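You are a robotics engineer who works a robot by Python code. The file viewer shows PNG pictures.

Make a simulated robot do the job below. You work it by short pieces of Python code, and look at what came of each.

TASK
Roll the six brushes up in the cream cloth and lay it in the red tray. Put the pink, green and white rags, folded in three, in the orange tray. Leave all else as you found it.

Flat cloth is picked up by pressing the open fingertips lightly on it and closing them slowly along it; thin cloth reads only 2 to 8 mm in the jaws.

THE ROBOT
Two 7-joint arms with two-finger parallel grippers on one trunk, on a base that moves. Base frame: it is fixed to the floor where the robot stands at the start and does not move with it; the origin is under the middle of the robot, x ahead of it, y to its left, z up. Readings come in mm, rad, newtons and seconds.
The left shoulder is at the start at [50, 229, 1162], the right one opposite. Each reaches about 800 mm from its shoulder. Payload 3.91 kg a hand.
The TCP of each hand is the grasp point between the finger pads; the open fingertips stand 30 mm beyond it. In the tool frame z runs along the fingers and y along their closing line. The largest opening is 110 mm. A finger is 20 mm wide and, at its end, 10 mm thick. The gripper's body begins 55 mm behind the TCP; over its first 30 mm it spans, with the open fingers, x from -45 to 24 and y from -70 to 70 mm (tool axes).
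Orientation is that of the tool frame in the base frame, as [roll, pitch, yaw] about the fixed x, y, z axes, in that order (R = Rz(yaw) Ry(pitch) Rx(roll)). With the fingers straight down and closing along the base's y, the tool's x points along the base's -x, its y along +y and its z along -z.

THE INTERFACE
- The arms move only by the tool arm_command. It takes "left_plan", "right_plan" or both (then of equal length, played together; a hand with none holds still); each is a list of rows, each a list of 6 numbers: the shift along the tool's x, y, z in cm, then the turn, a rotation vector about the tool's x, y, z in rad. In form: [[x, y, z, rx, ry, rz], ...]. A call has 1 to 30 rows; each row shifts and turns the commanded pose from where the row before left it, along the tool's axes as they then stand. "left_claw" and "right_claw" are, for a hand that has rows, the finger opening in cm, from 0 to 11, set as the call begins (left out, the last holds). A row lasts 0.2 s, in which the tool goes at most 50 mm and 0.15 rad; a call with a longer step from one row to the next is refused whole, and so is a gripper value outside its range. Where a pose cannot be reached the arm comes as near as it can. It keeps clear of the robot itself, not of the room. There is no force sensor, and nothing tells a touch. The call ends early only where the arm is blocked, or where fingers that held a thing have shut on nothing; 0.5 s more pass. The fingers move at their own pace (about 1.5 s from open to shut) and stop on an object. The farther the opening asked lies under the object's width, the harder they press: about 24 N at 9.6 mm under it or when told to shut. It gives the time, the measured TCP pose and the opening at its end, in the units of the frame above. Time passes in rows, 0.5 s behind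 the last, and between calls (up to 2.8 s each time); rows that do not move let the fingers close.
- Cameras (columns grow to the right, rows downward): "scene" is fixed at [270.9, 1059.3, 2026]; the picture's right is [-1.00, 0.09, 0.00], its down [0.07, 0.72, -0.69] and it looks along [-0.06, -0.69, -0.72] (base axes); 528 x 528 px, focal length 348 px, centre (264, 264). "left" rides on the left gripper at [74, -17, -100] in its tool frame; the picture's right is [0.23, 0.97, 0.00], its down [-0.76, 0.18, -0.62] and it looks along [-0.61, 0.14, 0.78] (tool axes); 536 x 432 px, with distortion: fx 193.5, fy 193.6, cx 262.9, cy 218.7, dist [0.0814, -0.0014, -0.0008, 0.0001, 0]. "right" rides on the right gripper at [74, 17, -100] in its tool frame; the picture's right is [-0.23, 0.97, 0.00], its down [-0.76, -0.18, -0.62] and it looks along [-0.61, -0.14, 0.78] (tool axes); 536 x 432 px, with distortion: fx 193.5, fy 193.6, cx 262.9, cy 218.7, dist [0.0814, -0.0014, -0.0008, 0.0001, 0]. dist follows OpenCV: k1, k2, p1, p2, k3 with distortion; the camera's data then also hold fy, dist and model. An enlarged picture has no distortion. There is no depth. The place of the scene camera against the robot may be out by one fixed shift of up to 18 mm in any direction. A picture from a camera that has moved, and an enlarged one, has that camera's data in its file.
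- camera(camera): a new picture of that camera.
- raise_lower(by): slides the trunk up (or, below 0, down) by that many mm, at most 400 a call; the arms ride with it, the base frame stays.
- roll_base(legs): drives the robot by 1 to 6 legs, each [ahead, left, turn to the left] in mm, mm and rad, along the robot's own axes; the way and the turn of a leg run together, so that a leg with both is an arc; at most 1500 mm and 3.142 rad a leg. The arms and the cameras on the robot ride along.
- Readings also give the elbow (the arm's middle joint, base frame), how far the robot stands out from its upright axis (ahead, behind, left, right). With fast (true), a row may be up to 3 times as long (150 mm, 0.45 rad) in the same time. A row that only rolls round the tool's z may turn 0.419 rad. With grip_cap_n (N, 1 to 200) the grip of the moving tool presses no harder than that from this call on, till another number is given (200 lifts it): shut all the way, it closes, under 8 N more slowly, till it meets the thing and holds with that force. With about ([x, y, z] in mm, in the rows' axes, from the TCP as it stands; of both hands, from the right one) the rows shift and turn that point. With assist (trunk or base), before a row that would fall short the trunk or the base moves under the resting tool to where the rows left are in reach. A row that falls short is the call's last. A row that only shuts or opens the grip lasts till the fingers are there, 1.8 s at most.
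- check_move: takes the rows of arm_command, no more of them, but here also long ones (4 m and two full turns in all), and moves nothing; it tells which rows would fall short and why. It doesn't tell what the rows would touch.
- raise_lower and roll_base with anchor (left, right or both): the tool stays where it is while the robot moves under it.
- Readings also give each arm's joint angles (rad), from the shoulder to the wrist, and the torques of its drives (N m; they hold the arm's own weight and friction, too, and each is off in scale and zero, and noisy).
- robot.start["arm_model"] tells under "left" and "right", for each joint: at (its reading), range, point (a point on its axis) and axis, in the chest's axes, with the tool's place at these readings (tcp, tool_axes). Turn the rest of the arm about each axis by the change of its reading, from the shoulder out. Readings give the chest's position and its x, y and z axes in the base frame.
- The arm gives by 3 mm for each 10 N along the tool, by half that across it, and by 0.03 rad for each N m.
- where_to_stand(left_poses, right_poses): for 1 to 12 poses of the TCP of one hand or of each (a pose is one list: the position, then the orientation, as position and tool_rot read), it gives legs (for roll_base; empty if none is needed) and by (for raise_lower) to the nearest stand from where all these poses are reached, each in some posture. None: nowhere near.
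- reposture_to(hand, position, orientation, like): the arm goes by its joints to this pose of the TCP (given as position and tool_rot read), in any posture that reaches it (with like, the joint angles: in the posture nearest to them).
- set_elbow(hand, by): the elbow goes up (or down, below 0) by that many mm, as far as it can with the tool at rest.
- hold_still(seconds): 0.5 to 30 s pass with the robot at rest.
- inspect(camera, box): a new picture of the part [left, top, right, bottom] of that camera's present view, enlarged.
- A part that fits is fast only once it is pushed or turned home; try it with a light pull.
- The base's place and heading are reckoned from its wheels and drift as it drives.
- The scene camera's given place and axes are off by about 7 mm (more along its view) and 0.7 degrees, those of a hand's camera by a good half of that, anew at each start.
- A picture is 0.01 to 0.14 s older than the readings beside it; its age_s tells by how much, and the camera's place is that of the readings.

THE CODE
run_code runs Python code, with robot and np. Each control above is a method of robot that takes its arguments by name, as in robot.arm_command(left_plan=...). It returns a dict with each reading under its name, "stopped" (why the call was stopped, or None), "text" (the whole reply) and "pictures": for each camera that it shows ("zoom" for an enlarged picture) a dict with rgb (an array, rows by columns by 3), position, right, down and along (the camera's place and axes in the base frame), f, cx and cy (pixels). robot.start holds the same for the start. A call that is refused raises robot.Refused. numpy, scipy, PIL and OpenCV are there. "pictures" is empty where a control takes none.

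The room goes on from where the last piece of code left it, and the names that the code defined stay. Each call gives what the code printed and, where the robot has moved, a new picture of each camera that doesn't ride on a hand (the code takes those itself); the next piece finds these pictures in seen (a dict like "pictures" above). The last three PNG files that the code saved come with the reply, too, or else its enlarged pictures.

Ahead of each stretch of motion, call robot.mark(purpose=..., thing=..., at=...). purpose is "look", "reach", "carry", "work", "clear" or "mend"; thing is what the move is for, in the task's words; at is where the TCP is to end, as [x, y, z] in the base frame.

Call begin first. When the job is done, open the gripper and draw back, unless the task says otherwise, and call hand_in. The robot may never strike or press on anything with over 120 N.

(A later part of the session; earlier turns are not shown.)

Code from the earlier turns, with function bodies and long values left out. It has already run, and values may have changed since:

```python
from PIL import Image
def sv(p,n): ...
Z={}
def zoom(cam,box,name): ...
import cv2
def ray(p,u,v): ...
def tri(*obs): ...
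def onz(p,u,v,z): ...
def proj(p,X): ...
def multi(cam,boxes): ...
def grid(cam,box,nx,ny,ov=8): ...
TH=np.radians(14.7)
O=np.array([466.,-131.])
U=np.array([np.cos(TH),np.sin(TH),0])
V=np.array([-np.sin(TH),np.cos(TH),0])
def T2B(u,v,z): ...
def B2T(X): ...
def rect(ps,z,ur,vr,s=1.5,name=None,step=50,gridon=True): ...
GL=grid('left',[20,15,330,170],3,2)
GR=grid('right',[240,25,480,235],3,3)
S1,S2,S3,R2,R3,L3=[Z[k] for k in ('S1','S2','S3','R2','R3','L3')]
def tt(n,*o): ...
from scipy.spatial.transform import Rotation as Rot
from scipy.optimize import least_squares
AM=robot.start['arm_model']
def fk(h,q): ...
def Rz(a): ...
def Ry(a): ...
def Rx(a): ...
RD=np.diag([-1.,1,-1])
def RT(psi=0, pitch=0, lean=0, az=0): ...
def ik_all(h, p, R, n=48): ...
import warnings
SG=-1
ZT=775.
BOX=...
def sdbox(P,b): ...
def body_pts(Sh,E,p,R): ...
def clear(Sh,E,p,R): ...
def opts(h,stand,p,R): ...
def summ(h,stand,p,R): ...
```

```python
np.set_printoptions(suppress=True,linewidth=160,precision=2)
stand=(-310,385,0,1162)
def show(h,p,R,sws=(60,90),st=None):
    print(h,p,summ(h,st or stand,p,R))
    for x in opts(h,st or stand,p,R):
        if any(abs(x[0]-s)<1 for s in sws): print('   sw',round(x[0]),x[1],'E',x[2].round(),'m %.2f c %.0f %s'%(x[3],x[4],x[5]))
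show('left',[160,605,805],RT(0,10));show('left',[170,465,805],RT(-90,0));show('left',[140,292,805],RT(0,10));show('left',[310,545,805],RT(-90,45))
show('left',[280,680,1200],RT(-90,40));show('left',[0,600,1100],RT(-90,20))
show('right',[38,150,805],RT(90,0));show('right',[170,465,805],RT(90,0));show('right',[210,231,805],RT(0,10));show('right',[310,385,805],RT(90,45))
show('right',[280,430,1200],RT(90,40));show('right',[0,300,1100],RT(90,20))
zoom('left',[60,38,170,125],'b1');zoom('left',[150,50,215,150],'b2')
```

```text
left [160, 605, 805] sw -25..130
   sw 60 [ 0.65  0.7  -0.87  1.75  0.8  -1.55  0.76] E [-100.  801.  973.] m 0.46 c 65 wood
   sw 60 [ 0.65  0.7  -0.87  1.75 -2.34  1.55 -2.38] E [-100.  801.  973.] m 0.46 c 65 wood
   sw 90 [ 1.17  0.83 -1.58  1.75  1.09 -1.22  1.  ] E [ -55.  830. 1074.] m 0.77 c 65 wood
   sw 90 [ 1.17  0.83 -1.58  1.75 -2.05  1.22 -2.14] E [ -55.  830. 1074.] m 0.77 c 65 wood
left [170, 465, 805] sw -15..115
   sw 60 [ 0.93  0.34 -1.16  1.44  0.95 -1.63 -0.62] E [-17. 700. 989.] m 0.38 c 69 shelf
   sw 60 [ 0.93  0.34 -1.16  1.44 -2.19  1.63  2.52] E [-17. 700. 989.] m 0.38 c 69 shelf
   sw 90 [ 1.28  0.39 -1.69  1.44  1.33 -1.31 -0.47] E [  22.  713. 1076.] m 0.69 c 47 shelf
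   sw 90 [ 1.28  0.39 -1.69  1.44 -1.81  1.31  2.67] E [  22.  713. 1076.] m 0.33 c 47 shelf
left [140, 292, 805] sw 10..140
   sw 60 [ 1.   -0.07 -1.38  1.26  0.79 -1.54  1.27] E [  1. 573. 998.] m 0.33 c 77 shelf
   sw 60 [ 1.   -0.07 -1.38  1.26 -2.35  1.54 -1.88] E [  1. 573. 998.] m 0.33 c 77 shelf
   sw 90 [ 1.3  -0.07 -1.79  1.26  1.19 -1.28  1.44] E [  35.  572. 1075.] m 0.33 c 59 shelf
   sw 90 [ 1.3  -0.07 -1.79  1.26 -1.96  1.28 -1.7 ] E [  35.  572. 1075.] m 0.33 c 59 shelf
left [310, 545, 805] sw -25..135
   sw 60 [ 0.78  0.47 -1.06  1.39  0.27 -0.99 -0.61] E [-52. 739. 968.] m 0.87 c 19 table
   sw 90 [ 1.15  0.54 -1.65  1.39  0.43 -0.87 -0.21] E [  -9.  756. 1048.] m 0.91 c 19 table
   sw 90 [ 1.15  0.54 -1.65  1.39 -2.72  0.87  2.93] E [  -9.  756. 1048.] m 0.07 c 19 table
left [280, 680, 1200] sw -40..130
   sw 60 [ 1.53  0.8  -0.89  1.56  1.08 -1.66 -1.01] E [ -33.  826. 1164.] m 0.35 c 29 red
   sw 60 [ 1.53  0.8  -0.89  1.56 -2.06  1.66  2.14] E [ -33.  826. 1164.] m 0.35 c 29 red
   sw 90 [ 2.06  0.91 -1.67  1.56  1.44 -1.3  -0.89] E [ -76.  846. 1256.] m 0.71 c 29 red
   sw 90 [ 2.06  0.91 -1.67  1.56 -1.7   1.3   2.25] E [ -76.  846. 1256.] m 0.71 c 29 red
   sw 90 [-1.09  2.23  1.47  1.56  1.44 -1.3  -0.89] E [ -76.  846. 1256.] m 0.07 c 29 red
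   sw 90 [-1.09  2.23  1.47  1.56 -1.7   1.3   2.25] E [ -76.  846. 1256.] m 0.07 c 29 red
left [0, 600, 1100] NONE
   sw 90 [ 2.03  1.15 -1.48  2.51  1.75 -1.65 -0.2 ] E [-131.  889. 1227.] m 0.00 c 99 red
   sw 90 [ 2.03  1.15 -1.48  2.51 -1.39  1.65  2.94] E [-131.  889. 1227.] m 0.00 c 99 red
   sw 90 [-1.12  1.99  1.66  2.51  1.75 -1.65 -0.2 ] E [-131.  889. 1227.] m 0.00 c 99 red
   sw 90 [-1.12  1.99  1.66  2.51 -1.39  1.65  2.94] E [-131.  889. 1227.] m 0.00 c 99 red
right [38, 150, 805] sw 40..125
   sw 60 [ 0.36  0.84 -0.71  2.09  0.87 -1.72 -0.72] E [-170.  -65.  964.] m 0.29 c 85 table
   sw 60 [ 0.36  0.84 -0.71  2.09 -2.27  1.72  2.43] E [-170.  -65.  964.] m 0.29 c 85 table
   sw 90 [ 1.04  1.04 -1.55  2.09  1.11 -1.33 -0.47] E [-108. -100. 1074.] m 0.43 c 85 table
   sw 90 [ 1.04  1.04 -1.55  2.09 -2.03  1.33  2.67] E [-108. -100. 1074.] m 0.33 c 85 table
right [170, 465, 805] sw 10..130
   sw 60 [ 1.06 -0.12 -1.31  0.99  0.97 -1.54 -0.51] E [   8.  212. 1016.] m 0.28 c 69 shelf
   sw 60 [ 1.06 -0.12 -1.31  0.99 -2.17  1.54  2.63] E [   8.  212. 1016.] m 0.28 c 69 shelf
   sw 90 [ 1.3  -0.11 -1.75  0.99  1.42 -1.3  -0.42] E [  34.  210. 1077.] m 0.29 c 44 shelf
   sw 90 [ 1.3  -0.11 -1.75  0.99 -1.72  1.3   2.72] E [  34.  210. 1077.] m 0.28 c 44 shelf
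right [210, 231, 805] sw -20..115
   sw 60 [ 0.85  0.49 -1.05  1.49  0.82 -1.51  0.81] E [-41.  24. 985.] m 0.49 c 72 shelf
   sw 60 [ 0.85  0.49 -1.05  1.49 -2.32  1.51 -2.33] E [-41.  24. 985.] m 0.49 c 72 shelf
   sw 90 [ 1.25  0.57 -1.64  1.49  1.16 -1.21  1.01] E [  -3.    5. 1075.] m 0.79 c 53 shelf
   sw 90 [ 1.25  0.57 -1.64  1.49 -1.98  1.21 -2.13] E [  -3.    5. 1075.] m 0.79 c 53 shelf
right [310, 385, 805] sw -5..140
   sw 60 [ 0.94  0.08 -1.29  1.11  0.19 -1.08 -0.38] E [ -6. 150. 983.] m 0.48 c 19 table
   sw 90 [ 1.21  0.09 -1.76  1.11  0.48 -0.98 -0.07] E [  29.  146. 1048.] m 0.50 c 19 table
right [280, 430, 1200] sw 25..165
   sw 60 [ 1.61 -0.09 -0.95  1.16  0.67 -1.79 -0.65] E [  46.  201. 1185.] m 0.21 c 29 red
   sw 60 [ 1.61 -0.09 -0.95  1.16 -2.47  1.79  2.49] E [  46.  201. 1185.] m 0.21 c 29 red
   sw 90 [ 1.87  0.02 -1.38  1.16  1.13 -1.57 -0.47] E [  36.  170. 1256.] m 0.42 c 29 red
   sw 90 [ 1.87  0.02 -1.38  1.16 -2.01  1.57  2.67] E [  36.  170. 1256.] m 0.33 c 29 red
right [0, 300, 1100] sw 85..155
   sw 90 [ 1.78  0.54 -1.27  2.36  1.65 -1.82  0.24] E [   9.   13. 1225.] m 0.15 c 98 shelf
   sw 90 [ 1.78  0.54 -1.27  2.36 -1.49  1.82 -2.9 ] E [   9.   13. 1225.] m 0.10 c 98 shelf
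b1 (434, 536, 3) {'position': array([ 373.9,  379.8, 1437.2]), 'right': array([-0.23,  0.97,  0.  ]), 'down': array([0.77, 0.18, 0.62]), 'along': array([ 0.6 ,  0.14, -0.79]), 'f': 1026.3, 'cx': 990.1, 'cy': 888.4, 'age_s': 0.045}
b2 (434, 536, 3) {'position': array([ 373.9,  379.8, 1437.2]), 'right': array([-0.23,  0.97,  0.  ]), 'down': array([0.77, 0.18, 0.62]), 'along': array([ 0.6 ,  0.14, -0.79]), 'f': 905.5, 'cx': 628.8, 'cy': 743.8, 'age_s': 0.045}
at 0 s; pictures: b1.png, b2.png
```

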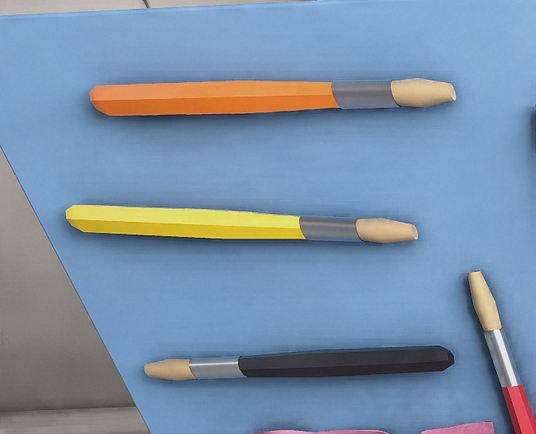

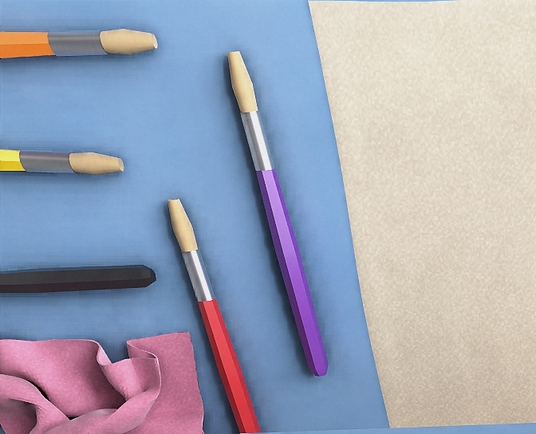

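```python
ST=dict(robot.start)
def upd(r):
    global ST
    for k,v in r.items():
        if k not in('pictures',): ST[k]=v
    return r
def RBT(): return Rz(np.degrees(TH))
def meas(h):
    return B2Tf(ST[h+'_position']),RBT().T@Rot.from_euler('xyz',ST[h+'_tool_rot']).as_matrix()
def B2Tf(X):
    d=np.array(X,float)-np.array([O[0],O[1],0]); return np.array([d@U,d@V,d[2]])
def curstand():
    c=B2Tf(ST['chest position']);x=ST['chest axes'][0]
    return (c[0],c[1],np.degrees(np.arctan2(x[1],x[0])-TH),c[2])
print(curstand())
def jpath(h,q0,q1,st,n=11):
    C=np.array([st[0],st[1],st[3]]);Rc=Rz(st[2]);s=1 if h=='left' else -1
    for t in np.linspace(0,1,n):
        q=q0+(q1-q0)*t;p,R,pts,_=fk(h,q);c=clear(C+Rc@[50,229*s,0],C+Rc@pts[3],C+Rc@p,Rc@R)
        print('  %.1f'%t,(C+Rc@p).round(),'E',(C+Rc@pts[3]).round(),'z',(Rc@R)[:,2],'%.0f %s'%c)
def pick_q(h,st,p,R,sw=85):
    o=[x for x in opts(h,st,p,R) if x[1][5]<0 and x[1][2]<0.5 and x[1][1]<1.57]
    return min(o,key=lambda x:abs(x[0]-sw))[1]
RL=([45,600,930],RT(0,15));RR=([20,150,930],RT(90,5))
qL=pick_q('left',stand,*RL);qR=pick_q('right',stand,*RR);print(qL,qR)
jpath('left',np.array(ST['left_joint angles']),qL,curstand());print()
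jpath('right',np.array(ST['right_joint angles']),qR,curstand())
```

```text
(np.float64(-417.5298578474075), np.float64(244.8665510148817), np.float64(-14.7), np.float64(1162.1))
[ 1.23  1.1  -1.4   2.39  1.11 -1.51  1.28] [ 1.2   1.16 -1.34  2.37  1.31 -1.56 -0.38]
  0.0 [ 114.  515. 1335.] E [-142.  584. 1388.] z [-0.01  0.   -1.  ] 194 wall
  0.1 [  95.  606. 1310.] E [-177.  633. 1378.] z [-0.    0.08 -1.  ] 191 red
  0.2 [  69.  678. 1263.] E [-208.  675. 1354.] z [-0.04  0.13 -0.99] 140 red
  0.3 [  46.  723. 1198.] E [-230.  709. 1319.] z [-0.09  0.14 -0.99] 77 red
  0.4 [  30.  736. 1124.] E [-242.  734. 1277.] z [-0.13  0.14 -0.98] 40 red
  0.5 [  24.  717. 1052.] E [-242.  748. 1231.] z [-0.15  0.14 -0.98] 39 shelf
  0.6 [ 26. 669. 992.] E [-229.  752. 1188.] z [-0.13  0.13 -0.98] 37 red
  0.7 [ 29. 599. 949.] E [-205.  745. 1151.] z [-0.07  0.12 -0.99] 44 shelf
  0.8 [ 26. 517. 927.] E [-172.  729. 1124.] z [ 0.03  0.09 -1.  ] 66 shelf
  0.9 [ 11. 435. 923.] E [-135.  705. 1111.] z [ 0.14  0.03 -0.99] 103 shelf
  1.0 [-20. 363. 930.] E [ -98.  674. 1112.] z [ 0.25 -0.07 -0.97] 154 shelf

  0.0 [-148.  141. 1358.] E [-337.  -70. 1448.] z [-0.    0.01 -1.  ] 354 shelf
  0.1 [-129.  189. 1335.] E [-305. -107. 1422.] z [-0.09  0.43 -0.9 ] 322 shelf
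  0.2 [-111.  223. 1339.] E [-280. -142. 1389.] z [-0.13  0.77 -0.63] 294 shelf
  0.3 [ -78.  232. 1356.] E [-262. -173. 1350.] z [-0.04  0.96 -0.28] 259 shelf
  0.4 [ -30.  212. 1361.] E [-254. -202. 1308.] z [0.17 0.98 0.01] 209 shelf
  0.5 [  25.  169. 1335.] E [-254. -226. 1265.] z [0.47 0.87 0.13] 152 shelf
  0.6 [  65.  113. 1270.] E [-264. -246. 1224.] z [0.73 0.69 0.04] 113 shelf
  0.7 [  71.   57. 1176.] E [-282. -263. 1186.] z [ 0.85  0.48 -0.23] 109 shelf
  0.8 [  33.    8. 1071.] E [-307. -275. 1155.] z [ 0.77  0.28 -0.57] 109 shelf
  0.9 [-48. -33. 983.] E [-336. -285. 1131.] z [ 0.49  0.12 -0.86] 167 shelf
  1.0 [-158.  -66.  930.] E [-369. -291. 1115.] z [ 0.08 -0.02 -1.  ] 235 table
at 0 s; pictures: none, as the robot has not moved
```

```python
stand=(-335,390,0,1162)
RL=([20,600,950],RT(0,12));RR=([0,150,950],RT(90,5))
qL=pick_q('left',stand,*RL);qR=pick_q('right',stand,*RR);print(qL,qR)
jpath('left',np.array(ST['left_joint angles']),qL,stand);print()
jpath('right',np.array(ST['right_joint angles']),qR,stand)
```

```text
[ 1.32  1.07 -1.4   2.37  1.25 -1.56  1.28] [ 1.27  1.18 -1.33  2.36  1.38 -1.59 -0.41]
  0.0 [ 111.  786. 1335.] E [-155.  788. 1388.] z [-0.01 -0.   -1.  ] 199 wall
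  0.1 [  66.  868. 1312.] E [-203.  827. 1378.] z [-0.02  0.06 -1.  ] 212 red
  0.2 [  23.  930. 1267.] E [-245.  860. 1354.] z [-0.05  0.08 -1.  ] 211 shelf
  0.3 [ -11.  965. 1203.] E [-276.  888. 1317.] z [-0.1   0.06 -0.99] 206 shelf
  0.4 [ -27.  970. 1130.] E [-293.  909. 1273.] z [-0.14  0.03 -0.99] 194 shelf
  0.5 [ -25.  946. 1060.] E [-294.  923. 1227.] z [-0.16  0.01 -0.99] 170 shelf
  0.6 [  -9.  897. 1003.] E [-279.  929. 1184.] z [-0.15  0.01 -0.99] 126 shelf
  0.7 [ 12. 829. 965.] E [-251.  928. 1148.] z [-0.11  0.01 -0.99] 70 shelf
  0.8 [ 29. 751. 946.] E [-213.  919. 1125.] z [-0.02  0.02 -1.  ] 54 shelf
  0.9 [ 33. 671. 944.] E [-168.  903. 1117.] z [ 0.09  0.02 -1.  ] 71 shelf
  1.0 [ 20. 600. 950.] E [-124.  882. 1124.] z [ 0.21 -0.   -0.98] 107 shelf

  0.0 [ -48.  358. 1358.] E [-177.  105. 1448.] z [-0.  0. -1.] 286 red
  0.1 [ -44.  410. 1337.] E [-139.   77. 1423.] z [-0.19  0.4  -0.9 ] 243 red
  0.2 [ -36.  448. 1346.] E [-107.   50. 1391.] z [-0.31  0.72 -0.62] 221 red
  0.3 [  -7.  463. 1368.] E [ -83.   24. 1354.] z [-0.28  0.92 -0.26] 210 red
  0.4 [  46.  454. 1377.] E [ -68.   -2. 1314.] z [-0.07  1.    0.03] 169 red
  0.5 [ 111.  424. 1353.] E [ -63.  -26. 1273.] z [0.24 0.96 0.15] 110 red
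  0.6 [ 165.  379. 1290.] E [ -66.  -48. 1233.] z [0.55 0.84 0.06] 59 shelf
  0.7 [ 187.  326. 1196.] E [ -79.  -69. 1196.] z [ 0.72  0.66 -0.22] 2 shelf
  0.8 [ 164.  268. 1092.] E [ -98.  -87. 1166.] z [ 0.68  0.46 -0.57] -19 shelf
  0.9 [  97.  209. 1003.] E [-124. -104. 1142.] z [ 0.45  0.24 -0.86] 26 shelf
  1.0 [ -0. 150. 950.] E [-153. -118. 1126.] z [ 0.09 -0.   -1.  ] 104 shelf
at 0 s; pictures: none, as the robot has not moved
```

```python
def dev(h,q0,q1):
    P=np.array([fk(h,q0+(q1-q0)*t)[0] for t in np.linspace(0,1,21)]);a,b=P[0],P[-1];d=(b-a)/np.linalg.norm(b-a)
    s=np.clip((P-a)@d,0,np.linalg.norm(b-a));return np.linalg.norm(P-a-s[:,None]*d,axis=1).max()
q0=np.array(ST['left_joint angles'])
for p,R in [([0,760,1000],RT(0,10)),([0,800,1020],RT(0,10)),([-10,720,980],RT(0,10)),([0,850,1050],RT(0,10))]:
    for sw in(85,100):
        q=pick_q('left',stand,p,R,sw);print(p,sw,q,dev('left',q0,q).round())
q0=np.array(ST['right_joint angles'])
for p,R in [([0,150,950],RT(90,5)),([20,150,1000],RT(90,10)),([40,200,1000],RT(90,20))]:
    for sw in(85,100):
        q=pick_q('right',stand,p,R,sw);print(p,sw,q,dev('right',q0,q).round())
```

```text
[0, 760, 1000] 85 [-0.28  1.45  0.44  2.29  1.48 -1.63  0.66] 92.0
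[0, 760, 1000] 100 [-0.28  1.45  0.44  2.29  1.48 -1.63  0.66] 92.0
[0, 800, 1020] 85 [-0.11  1.27  0.47  2.2   1.42 -1.87  0.49] 96.0
[0, 800, 1020] 100 [-0.11  1.27  0.47  2.2   1.42 -1.87  0.49] 96.0
[-10, 720, 980] 85 [ 0.28  1.5  -0.22  2.39  1.43 -1.54  0.83] 147.0
[-10, 720, 980] 100 [ 1.99  1.55 -1.97  2.39  1.46 -1.46  0.84] 274.0
Traceback (most recent call last):
  File "code13", line 8, in <module>
    q=pick_q('left',stand,p,R,sw);print(p,sw,q,dev('left',q0,q).round())
  File "code11", line 24, in pick_q
    return min(o,key=lambda x:abs(x[0]-sw))[1]
           ~~~^^^^^^^^^^^^^^^^^^^^^^^^^^^^^
ValueError: min() iterable argument is empty
at 0 s; pictures: none, as the robot has not moved
```

```python
q0=np.array(ST['left_joint angles'])
for p,R in [([0,680,980],RT(0,10)),([10,660,970],RT(0,10)),([10,620,960],RT(0,12))]:
    for x in opts('left',stand,p,R):
        if x[1][5]<0 and 65<=x[0]<=95 and x[1][1]<1.57: print(p,x[0],x[1],dev('left',q0,x[1]).round())
q0=np.array(ST['right_joint angles'])
for p,R in [([0,150,950],RT(90,5)),([20,150,1000],RT(90,10)),([40,200,1000],RT(90,20))]:
    for sw in(85,100):
        q=pick_q('right',stand,p,R,sw);print(p,sw,q,dev('right',q0,q).round())
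```

```text
[0, 680, 980] 65.0 [ 0.48  1.13 -0.32  2.4   1.29 -1.89  0.92] 197.0
[0, 680, 980] 70.0 [ 0.55  1.2  -0.42  2.4   1.32 -1.81  0.94] 197.0
[0, 680, 980] 75.0 [ 0.67  1.27 -0.57  2.4   1.35 -1.73  0.96] 201.0
[0, 680, 980] 80.0 [ 0.86  1.34 -0.79  2.4   1.38 -1.65  0.98] 210.0
[0, 680, 980] 85.0 [ 1.17  1.38 -1.13  2.4   1.41 -1.56  0.99] 229.0
[0, 680, 980] 90.0 [ 1.62  1.4  -1.6   2.4   1.44 -1.48  1.  ] 257.0
[0, 680, 980] 95.0 [ 2.05  1.38 -2.06  2.4   1.47 -1.4   1.01] 280.0
[10, 660, 970] 65.0 [ 0.59  1.08 -0.49  2.38  1.24 -1.88  0.97] 221.0
[10, 660, 970] 70.0 [ 0.69  1.14 -0.6   2.38  1.27 -1.8   1.  ] 223.0
[10, 660, 970] 75.0 [ 0.82  1.21 -0.76  2.38  1.31 -1.72  1.02] 227.0
[10, 660, 970] 80.0 [ 1.    1.26 -0.97  2.38  1.34 -1.64  1.04] 235.0
[10, 660, 970] 85.0 [ 1.25  1.29 -1.24  2.38  1.37 -1.56  1.06] 248.0
[10, 660, 970] 90.0 [ 1.54  1.31 -1.56  2.38  1.4  -1.48  1.07] 264.0
[10, 660, 970] 95.0 [ 1.84  1.3  -1.88  2.38  1.43 -1.4   1.09] 278.0
[10, 620, 960] 65.0 [ 0.72  0.99 -0.69  2.41  1.15 -1.87  1.11] 252.0
[10, 620, 960] 70.0 [ 0.83  1.05 -0.82  2.41  1.19 -1.8   1.15] 253.0
[10, 620, 960] 75.0 [ 0.96  1.1  -0.97  2.41  1.23 -1.72  1.17] 256.0
[10, 620, 960] 80.0 [ 1.12  1.14 -1.14  2.41  1.26 -1.64  1.2 ] 261.0
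[10, 620, 960] 85.0 [ 1.3   1.16 -1.35  2.41  1.29 -1.56  1.23] 269.0
[10, 620, 960] 90.0 [ 1.51  1.17 -1.57  2.41  1.31 -1.48  1.25] 277.0
[10, 620, 960] 95.0 [ 1.71  1.16 -1.79  2.41  1.34 -1.4   1.27] 284.0
[0, 150, 950] 85 [ 1.27  1.18 -1.33  2.36  1.38 -1.59 -0.41] 222.0
[0, 150, 950] 100 [ 1.88  1.15 -2.    2.36  1.47 -1.35 -0.37] 214.0
[20, 150, 1000] 85 [ 1.47  1.17 -1.35  2.35  1.47 -1.62 -0.41] 210.0
[20, 150, 1000] 100 [ 2.06  1.14 -2.01  2.35  1.56 -1.37 -0.4 ] 203.0
[40, 200, 1000] 85 [ 1.47  1.   -1.39  2.38  1.26 -1.6  -0.21] 193.0
[40, 200, 1000] 100 [ 1.91  0.98 -1.87  2.38  1.34 -1.37 -0.15] 184.0
at 0 s; pictures: none, as the robot has not moved
```

```python
def T2Bp(p): return T2B(p[0],p[1],p[2])
def eul(R): return Rot.from_matrix(R).as_euler('xyz').tolist()
def state():
    print('t',ST['clock'],'stand',np.round(curstand(),1),'stopped',ST.get('stopped'))
    for h in('left','right'):
        p,R=meas(h);print(' ',h,p.round(1),'z',R[:,2].round(2),'y',R[:,1].round(2),'w',ST[h+'_gripper_width'],'q',np.array(ST[h+'_joint angles']),'E',B2T(ST[h+'_elbow']).round())
pT,RTt=np.array([15,170,980.]),RT(90,10)
qR=pick_q('right',stand,pT,RTt,90);print(qR,dev('right',np.array(ST['right_joint angles']),qR))
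pb=pT-np.array([stand[0],stand[1],0])
robot.mark(purpose='reach',thing='brushes',at=pb.tolist())
try:
    r=upd(robot.reposture_to(hand='right',position=pb.tolist(),orientation=eul(RTt),like=qR.tolist()));print(r['text']);state()
except robot.Refused as e: print('refused',e)
```

```text
[ 1.59  1.12 -1.57  2.37  1.42 -1.52 -0.31] 204.74139261108564
clock: 4.9
left_position: [445.9, 396.2, 1335.3]
left_tool_rot: [3.141, -0.008, -3.141]
left_gripper_width: 110.2
left_joint angles: [-0.464, 2.525, 0.674, 0.923, 2.292, -2.012, 0.063]
left_joint torques: [9.36, 7.28, 3.66, -3.34, 0.01, -0.18, -0.04]
left_elbow: [180.1, 397.9, 1388.2]
right_position: [349.8, -219.9, 979.9]
right_tool_rot: [-2.967, -0.003, -1.569]
right_gripper_width: 110.2
right_joint angles: [1.55, 1.114, -1.527, 2.368, 1.415, -1.543, -0.318]
right_joint torques: [11.18, 0.28, 3.67, 0.21, -0.14, -0.04, 0.0]
right_elbow: [205.1, -498.0, 1160.0]
trunk travel left (down, up): [-382.0, 121.0]
robot x, y, heading: [0.7, 0.2, -0.001]
stands out: [490.0, 300.0, 470.0, 560.0]
chest position: [0.1, -0.1, 1161.9]
chest axes: [[1.0, 0.0, 0.0], [0.0, 1.0, -0.0001], [0.0, 0.0001, 1.0]]
t 4.9 stand [-417.4  244.8  -14.7 1161.9] stopped None
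  left [ 114.3  515.  1335.3] z [-0.01  0.   -1.  ] y [0.25 0.97 0.  ] w 110.2 q [-0.46  2.52  0.67  0.92  2.29 -2.01  0.06] E [-142.  584. 1388.]
  right [-135.   -56.5  979.9] z [ 0.17 -0.05 -0.98] y [-0.95  0.25 -0.17] w 110.2 q [ 1.55  1.11 -1.53  2.37  1.42 -1.54 -0.32] E [-346. -289. 1160.]
at 5 s; pictures: scene
```

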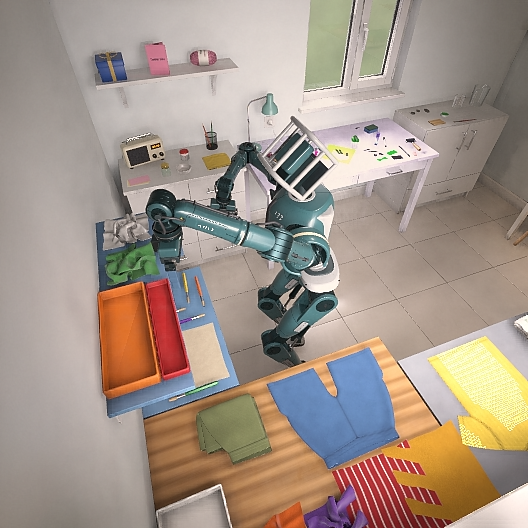

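```python
def drive(u,v,hd=0):
    x,y,h=ST['robot x, y, heading'];tgt=T2B(u,v,0)[:2];D=Rz(-np.degrees(h))[:2,:2]@(tgt-[x,y]);th=TH+np.radians(hd)-h
    d=Rz(-np.degrees(th/2))[:2,:2]@D/np.sinc(th/2/np.pi)
    r=upd(robot.roll_base(legs=[[float(d[0]),float(d[1]),float(th)]]));return r
robot.mark(purpose='reach',thing='brushes',at=T2B(15,170,980).tolist())
r=drive(-335,390);print(r['text']);state()
```

```text
clock: 7.2
left_position: [372.3, 657.8, 1335.1]
left_tool_rot: [-3.141, -0.01, -2.885]
left_gripper_width: 110.2
left_joint angles: [-0.464, 2.525, 0.674, 0.923, 2.292, -2.012, 0.063]
left_joint torques: [9.44, 6.88, 3.5, -3.49, 0.01, -0.2, -0.06]
left_elbow: [114.9, 592.0, 1387.9]
right_position: [436.3, 37.8, 980.2]
right_tool_rot: [-2.965, -0.004, -1.313]
right_gripper_width: 110.2
right_joint angles: [1.552, 1.114, -1.527, 2.368, 1.415, -1.543, -0.318]
right_joint torques: [10.36, 0.13, 3.49, 0.29, -0.21, -0.02, 0.11]
right_elbow: [366.1, -269.2, 1160.0]
trunk travel left (down, up): [-382.0, 121.0]
robot x, y, heading: [41.4, 162.6, 0.263]
stands out: [490.0, 300.0, 470.0, 560.0]
chest position: [41.8, 161.4, 1162.1]
chest axes: [[0.9672, 0.2541, 0.0], [-0.2541, 0.9672, -0.0002], [0.0, 0.0002, 1.0]]
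t 7.2 stand [-336.1  390.5    0.  1162.1] stopped None
  left [ 109.5  786.8 1335.1] z [-0.01 -0.   -1.  ] y [-0.  1. -0.] w 110.2 q [-0.46  2.52  0.67  0.92  2.29 -2.01  0.06] E [-156.  788. 1388.]
  right [ 14.1 170.8 980.2] z [ 0.18 -0.   -0.98] y [-0.98 -0.   -0.18] w 110.2 q [ 1.55  1.11 -1.53  2.37  1.42 -1.54 -0.32] E [-132. -108. 1160.]
at 7 s; pictures: scene
```

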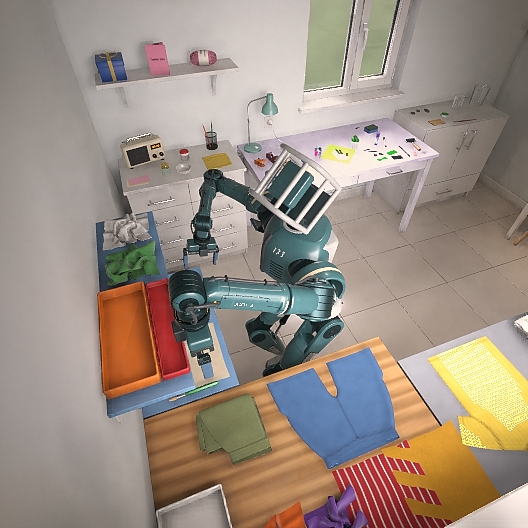

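```python
GL2=grid('left',[20,20,330,260],3,2)
rect(GL2,1145,(100,400),(350,800),2,'tr')
pT,RTt=np.array([0,680,980.]),RT(0,10)
qL=pick_q('left',curstand(),pT,RTt,70);print(qL,dev('left',np.array(ST['left_joint angles']),qL))
jpath('left',np.array(ST['left_joint angles']),qL,curstand(),6)
robot.mark(purpose='reach',thing='brushes',at=T2Bp(pT).tolist())
try:
    r=upd(robot.reposture_to(hand='left',position=T2Bp(pT).tolist(),orientation=eul(RBT()@RTt),like=qL.tolist()));state()
except robot.Refused as e: print('refused',e)
def cam(h,name=None):
    p=robot.camera(camera=h)['pictures'][h]
    if name: Z[name]=p;sv(p,name+'.png')
    return p
cam('left','l1');cam('right','r1');
```

```text
[ 0.56  1.2  -0.43  2.39  1.32 -1.81  0.94] 199.10737892207266
  0.0 [ 110.  787. 1335.] E [-156.  789. 1388.] z [-0.01 -0.   -1.  ] 201 wall
  0.2 [  48.  886. 1268.] E [-217.  853. 1355.] z [-0.09  0.07 -0.99] 179 red
  0.4 [   1.  924. 1169.] E [-260.  900. 1293.] z [-0.17  0.09 -0.98] 138 shelf
  0.6 [ -14.  894. 1068.] E [-274.  926. 1214.] z [-0.18  0.1  -0.98] 105 shelf
  0.8 [ -5. 805. 998.] E [-255.  927. 1134.] z [-0.06  0.09 -0.99] 88 shelf
  1.0 [ -0. 680. 980.] E [-207.  905. 1070.] z [ 0.17 -0.   -0.98] 118 shelf
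t 10.4 stand [-336.   390.5    0.  1162.2] stopped None
  left [ -0.1 680.2 980.2] z [ 0.17  0.   -0.99] y [0. 1. 0.] w 110.2 q [ 0.57  1.2  -0.44  2.39  1.32 -1.81  0.94] E [-206.  906. 1070.]
  right [ 14.3 171.  980.1] z [ 0.18 -0.   -0.98] y [-0.98 -0.   -0.18] w 110.2 q [ 1.55  1.11 -1.53  2.37  1.42 -1.54 -0.32] E [-132. -107. 1160.]
at 10 s; pictures: scene, tr.png, l1.png, r1.png
```

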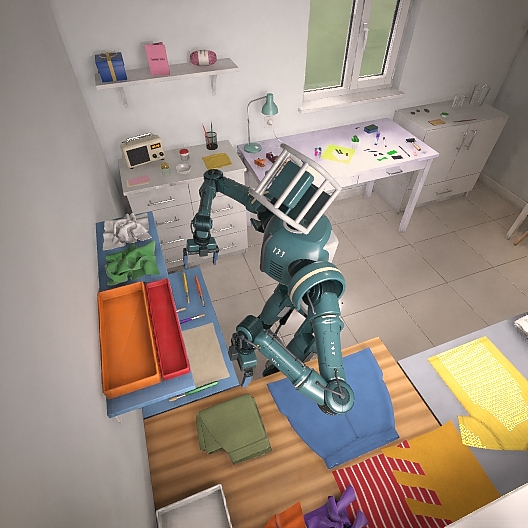

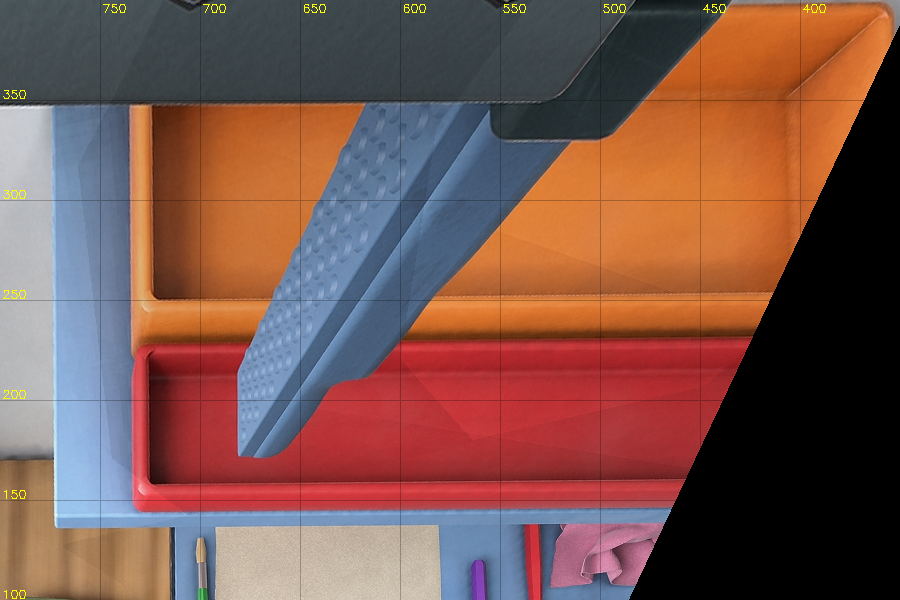

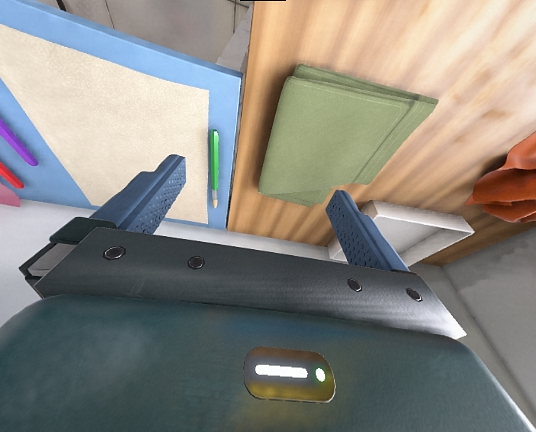

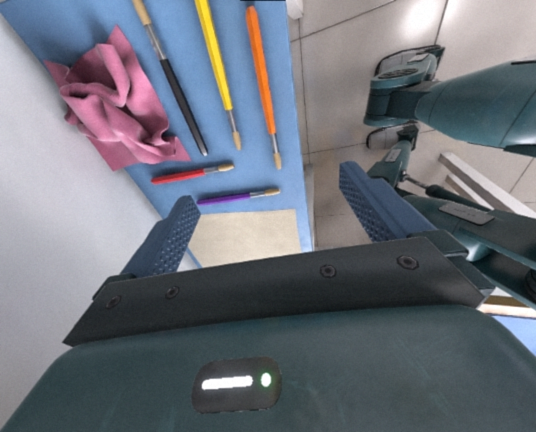

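```python
GL3=grid('left',[0,10,270,240],3,2);GR3=grid('right',[30,0,330,280],3,3)
rect(GL3,ZT,(-30,380),(150,680),2,'rl');rect(GR3,ZT,(-30,380),(-20,480),2,'rr');
```

```text
at 10 s; pictures: rl.png, rr.png
```

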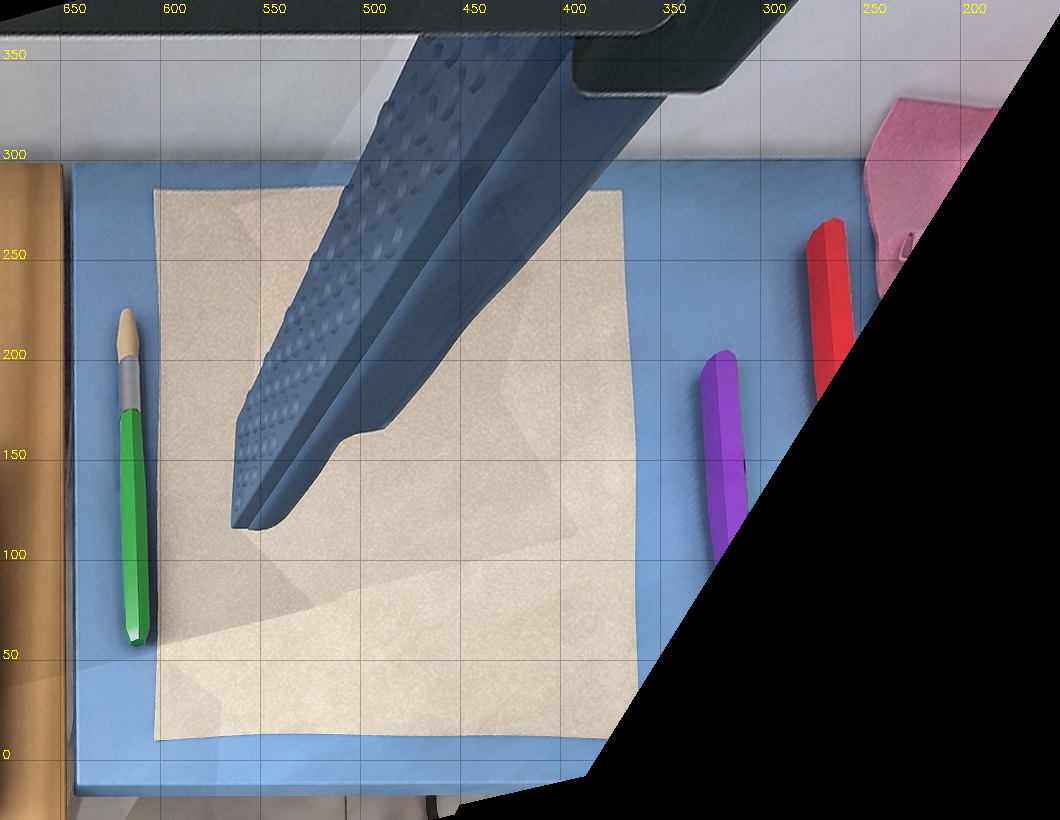

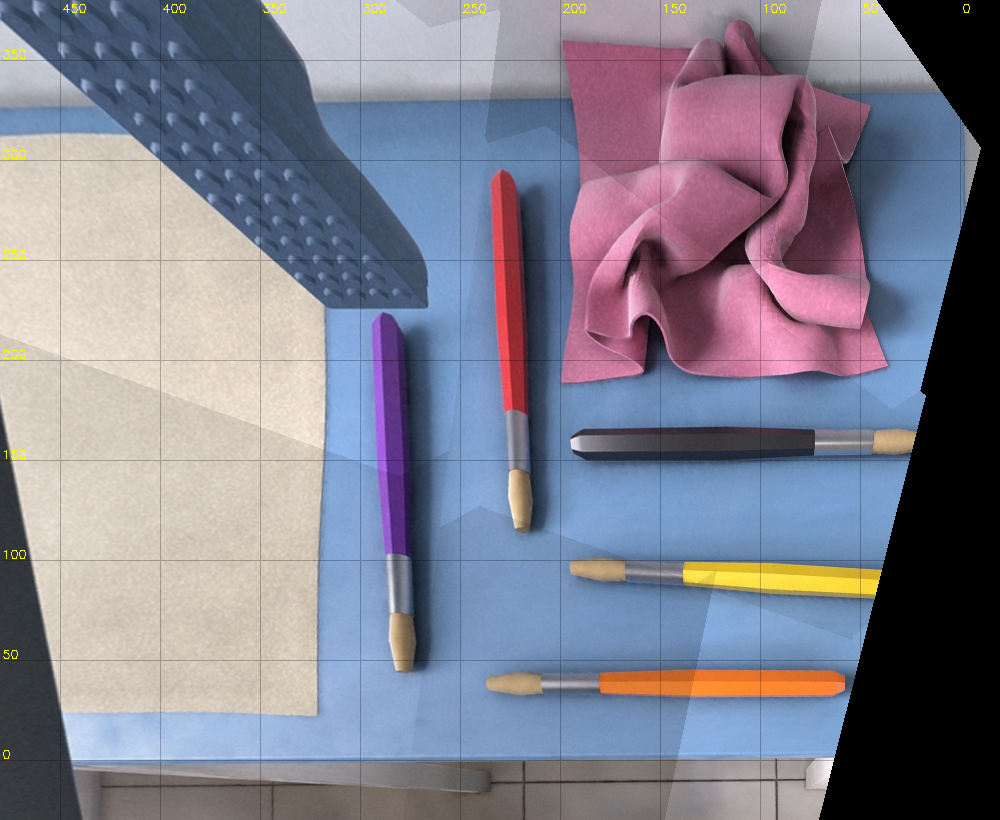

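```python
def vobs(ps,px,py,s,utop,vleft,z=775.):
    X=T2B(utop-py/s,vleft-px/s,z);p=ps[0];d=X-p['position'];d/=np.linalg.norm(d)
    Rc=np.stack([p['right'],p['down'],p['along']],1);return (np.array(p['position'],float),Rc,np.linalg.solve(Rc,d))
OBS=[]
def add(view,camn,moved,ps,s,utop,vleft,pts):
    for k,(x,y) in pts.items(): OBS.append((view,camn,moved,k)+vobs(ps,x,y,s,utop,vleft))
add('A','left',0,GL,1.5,400,680,dict(cNL=(132,570),cNR=(515,570),tNL=(72,604),tNR=(1022,599),bg=(112,313),bp=(586,450),br=(676,341),bk=(908,362),by=(809,463),bo=(745,548),pNL=(703,312),pNR=(956,301)))
add('B','right',0,GR,1.5,400,680,dict(cNL=(138,561),cNR=(522,561),cFL=(140,104),tNL=(79,596),tNR=(1028,592),tFL=(76,78),tFR=(1026,77),bg=(113,297),bp=(589,435),br=(681,325),bk=(909,352),by=(810,453),bo=(746,537),pNL=(711,303),pNR=(965,293)))
add('C','left',1,GL3,2,380,680,dict(cNL=(154,740),cFL=(154,189),cFR=(622,191),tNL=(76,785),tFL=(74,162),bg=(130,408)))
add('D','right',1,GR3,2,380,480,dict(cNR=(317,716),tFR=(962,92),bp=(398,554),br=(516,411),bk=(815,442),by=(683,573),bo=(600,684),pNL=(561,383),pNR=(888,366)))
names=sorted({o[3] for o in OBS})
def solve(freef=False,verbose=True):
    def unpack(x): return x[:6],x[6:12],x[12:15],x[15],x[16:18],x[18:].reshape(-1,2)
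    def res(x,raw=False):
        cl,cr,b,zt,fs,P=unpack(x);out=[]
        for view,cn,mv,k,o,Rc,d in OBS:
            c=cl if cn=='left' else cr;f=1+fs[0 if cn=='left' else 1]
            X=T2B(*P[names.index(k)],zt+(7 if k[0]=='b' else 1 if k[0] in 'cp' else 0))
            if not mv: X=Rz(b[2])@X+[b[0],b[1],0]
            Xc=Rot.from_rotvec(np.radians(c[3:])).as_matrix().T@(Rc.T@(X-o)-c[:3])
            out+=list((Xc[:2]/Xc[2]*f-d[:2]/d[2])/0.003)
        if raw: return np.array(out)
        return np.r_[out,cl[:3]/3,cl[3:]/0.4,cr[:3]/3,cr[3:]/0.4,b[:2]/6,b[2]/0.6,fs/(0.05 if freef else 1e-4)]
    x0=np.r_[np.zeros(15),765,0,0,np.tile([150,300.],len(names))]
    s=least_squares(res,x0);cl,cr,b,zt,fs,P=unpack(s.x)
    print('cost',s.cost,'L',cl,'R',cr,'base',b,'zt',zt,'fs',fs*100)
    print({k:P[i].round(1).tolist() for i,k in enumerate(names)})
    rr=res(s.x,True).reshape(-1,2);print([(o[0],o[3],r_.round(1).tolist()) for o,r_ in zip(OBS,rr) if np.abs(r_).max()>1.5])
solve();solve(True)
print(GL3[0]['position'],B2T(GL3[0]['position']),B2T(GR3[0]['position']))
```

```text
cost 13.002867897973251 L [ 0.84  2.81  0.17 -1.    0.36  0.28] R [ 0.24 -0.78  1.84 -0.05 -0.01 -0.19] base [ 6.89  0.64 -0.21] zt 749.9475651046922 fs [0. 0.]
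{'bg': [203.3, 617.0], 'bk': [169.8, 72.2], 'bo': [41.9, 184.8], 'bp': [109.9, 291.8], 'br': [185.4, 229.8], 'by': [100.3, 141.3], 'cFL': [335.4, 602.1], 'cFR': [328.4, 346.1], 'cNL': [25.7, 602.8], 'cNR': [26.2, 338.7], 'pNL': [205.2, 208.7], 'pNR': [214.4, 32.7], 'tFL': [353.3, 646.5], 'tFR': [363.4, -7.3], 'tNL': [1.6, 644.8], 'tNR': [8.0, -10.0]}
[]
cost 12.569002614768834 L [ 0.65  2.28 -0.53 -0.96  0.24  0.27] R [-0.03 -1.29  1.76 -0.05  0.02 -0.15] base [ 7.72 -0.03 -0.23] zt 749.0876272773505 fs [0.76 0.59]
{'bg': [203.5, 616.2], 'bk': [169.8, 72.8], 'bo': [42.2, 185.2], 'bp': [110.0, 291.9], 'br': [185.3, 230.1], 'by': [100.5, 141.7], 'cFL': [335.1, 601.2], 'cFR': [328.2, 346.1], 'cNL': [26.0, 602.2], 'cNR': [26.5, 338.8], 'pNL': [205.1, 209.1], 'pNR': [214.2, 33.4], 'tFL': [352.9, 645.5], 'tFR': [362.7, -6.5], 'tNL': [2.1, 644.2], 'tNR': [8.0, -9.4]}
[]
[ 211.6  488.2 1067.5] [ -88.9  663.5 1067.5] [ -20.6   97.3 1076.7]
at 10 s; pictures: none, as the robot has not moved
```

```python
def toolpose(h): return np.array(ST[h+'_position']),Rot.from_euler('xyz',ST[h+'_tool_rot']).as_matrix()
ims=[]
for h,boxes in (('left',[[150,140,210,200],[312,175,372,235]]),('right',[[160,180,220,240],[322,148,382,208]])):
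    row=[]
    for i,b in enumerate(boxes):
        p=robot.inspect(camera=h,box=b)['pictures']['zoom'];Z['f'+h+str(i)]=p
        t,R=toolpose(h);im=p['rgb'].copy();w=ST[h+'_gripper_width']/2
        pts=np.array([[x,s*y,30] for s in(-1,1) for y in (w,w+10) for x in(-10,10)])
        for q in proj(p,t+pts@R.T):
            if np.abs(q).max()<1000: cv2.drawMarker(im,(int(round(q[0])),int(round(q[1]))),(255,0,0),0,9,1)
        row.append(im);print(h,i,im.shape,p['f'])
    Image.fromarray(np.hstack(row)).save('f'+h+'.png')
```

```text
left 0 (434, 536, 3) 1422.7
left 1 (434, 536, 3) 1412.1
right 0 (434, 536, 3) 1410.4
right 1 (434, 536, 3) 1422.7
at 10 s; pictures: fleft.png, fright.png
```

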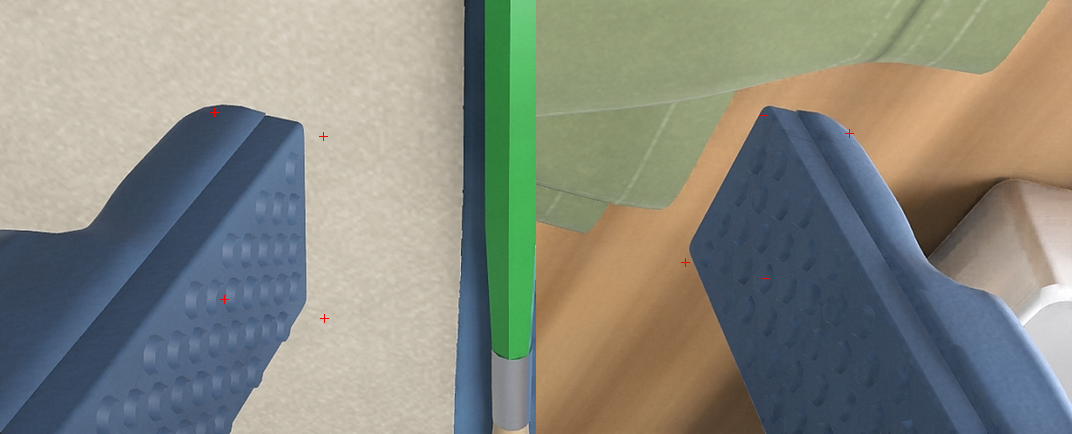

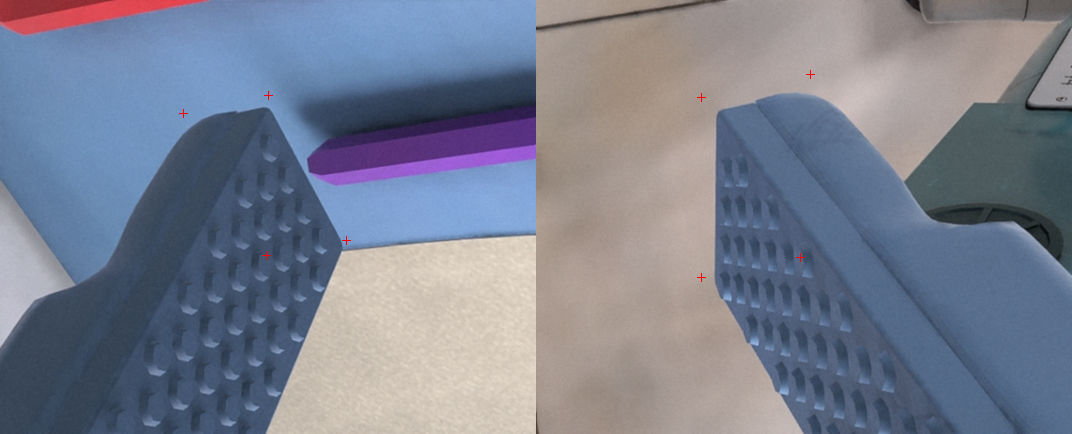

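```python
FOBS=[]
for h,i,s,pts in (('left',0,-1,[(304,121),(306,303)]),('left',1,1,[(229,103),(152,250)]),('right',0,-1,[(269,105),(343,248)]),('right',1,1,[(181,109),(179,291)])):
    p=Z['f'+h+str(i)];t,R=toolpose(h);Rc=np.stack([p['right'],p['down'],p['along']],1)
    for x,(px,py) in zip((10,-10),pts):
        FOBS.append((h,np.linalg.solve(Rc,t+R@[x,s*55.1,30]-p['position']),np.array([(px-p['cx'])/p['f'],(py-p['cy'])/p['f']])))
def solve():
    def unpack(x): return x[:6],x[6:12],x[12:15],x[15],x[16:].reshape(-1,2)
    def res(x,raw=False):
        cl,cr,b,zt,P=unpack(x);out=[]
        for view,cn,mv,k,o,Rc,d in OBS:
            c=cl if cn=='left' else cr
            X=T2B(*P[names.index(k)],zt+(7 if k[0]=='b' else 1 if k[0] in 'cp' else 0))
            if not mv: X=Rz(b[2])@X+[b[0],b[1],0]
            Xc=Rot.from_rotvec(np.radians(c[3:])).as_matrix().T@(Rc.T@(X-o)-c[:3])
            out+=list((Xc[:2]/Xc[2]-d[:2]/d[2])/0.004)
        for cn,Xc,xy in FOBS:
            c=cl if cn=='left' else cr
            Xc=Rot.from_rotvec(np.radians(c[3:])).as_matrix().T@(Xc-c[:3]);out+=list((Xc[:2]/Xc[2]-xy)/0.002)
        if raw: return np.array(out)
        return np.r_[out,cl[:3]/3,cl[3:]/0.5,cr[:3]/3,cr[3:]/0.5,b[:2]/6,b[2]/0.6]
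    x0=np.r_[np.zeros(15),755,np.tile([150,300.],len(names))]
    s=least_squares(res,x0);cl,cr,b,zt,P=unpack(s.x)
    print('cost',s.cost,'L',cl,'R',cr,'base',b,'zt',zt)
    print({k:P[i].round(1).tolist() for i,k in enumerate(names)})
    rr=res(s.x,True).reshape(-1,2);print(rr[-8:].ravel(),np.abs(rr[:-8]).max())
    return cl,cr,zt
cl,cr,zt=solve()
CAL={'left':cl,'right':cr}
def fix(p,h):
    if h=='scene': return p
    c=CAL[h];Rc=np.stack([p['right'],p['down'],p['along']],1);q=dict(p)
    q['position']=p['position']+Rc@c[:3];R2_=Rc@Rot.from_rotvec(np.radians(c[3:])).as_matrix()
    q['right'],q['down'],q['along']=R2_.T;return q
rect([fix(p,'left') for p in GL3],zt,(-30,380),(150,680),2,'rl');rect([fix(p,'right') for p in GR3],zt,(-30,380),(-20,480),2,'rr');
```

```text
cost 12.878829109190363 L [-0.15 -1.96  2.28 -1.12  0.27  0.04] R [-0.13 -1.9   2.   -0.16 -0.13 -0.34] base [ 5.09  0.45 -0.45] zt 749.1595300466092
{'bg': [200.7, 615.5], 'bk': [171.9, 71.9], 'bo': [43.5, 184.3], 'bp': [110.9, 291.4], 'br': [186.9, 229.7], 'by': [102.0, 140.9], 'cFL': [332.3, 600.9], 'cFR': [326.1, 346.0], 'cNL': [24.3, 600.9], 'cNR': [27.1, 338.0], 'pNL': [206.9, 208.6], 'pNR': [216.7, 32.3], 'tFL': [349.8, 645.1], 'tFR': [366.7, -7.8], 'tNL': [0.3, 642.4], 'tNR': [10.9, -10.8]}
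[ 0.03 -0.84  0.41  0.68  0.42 -0.27 -0.97  0.22 -0.83 -0.6   0.75  0.47  0.03  0.11 -0.06  0.08] 1.13267967088467
at 10 s; pictures: rl.png, rr.png
```

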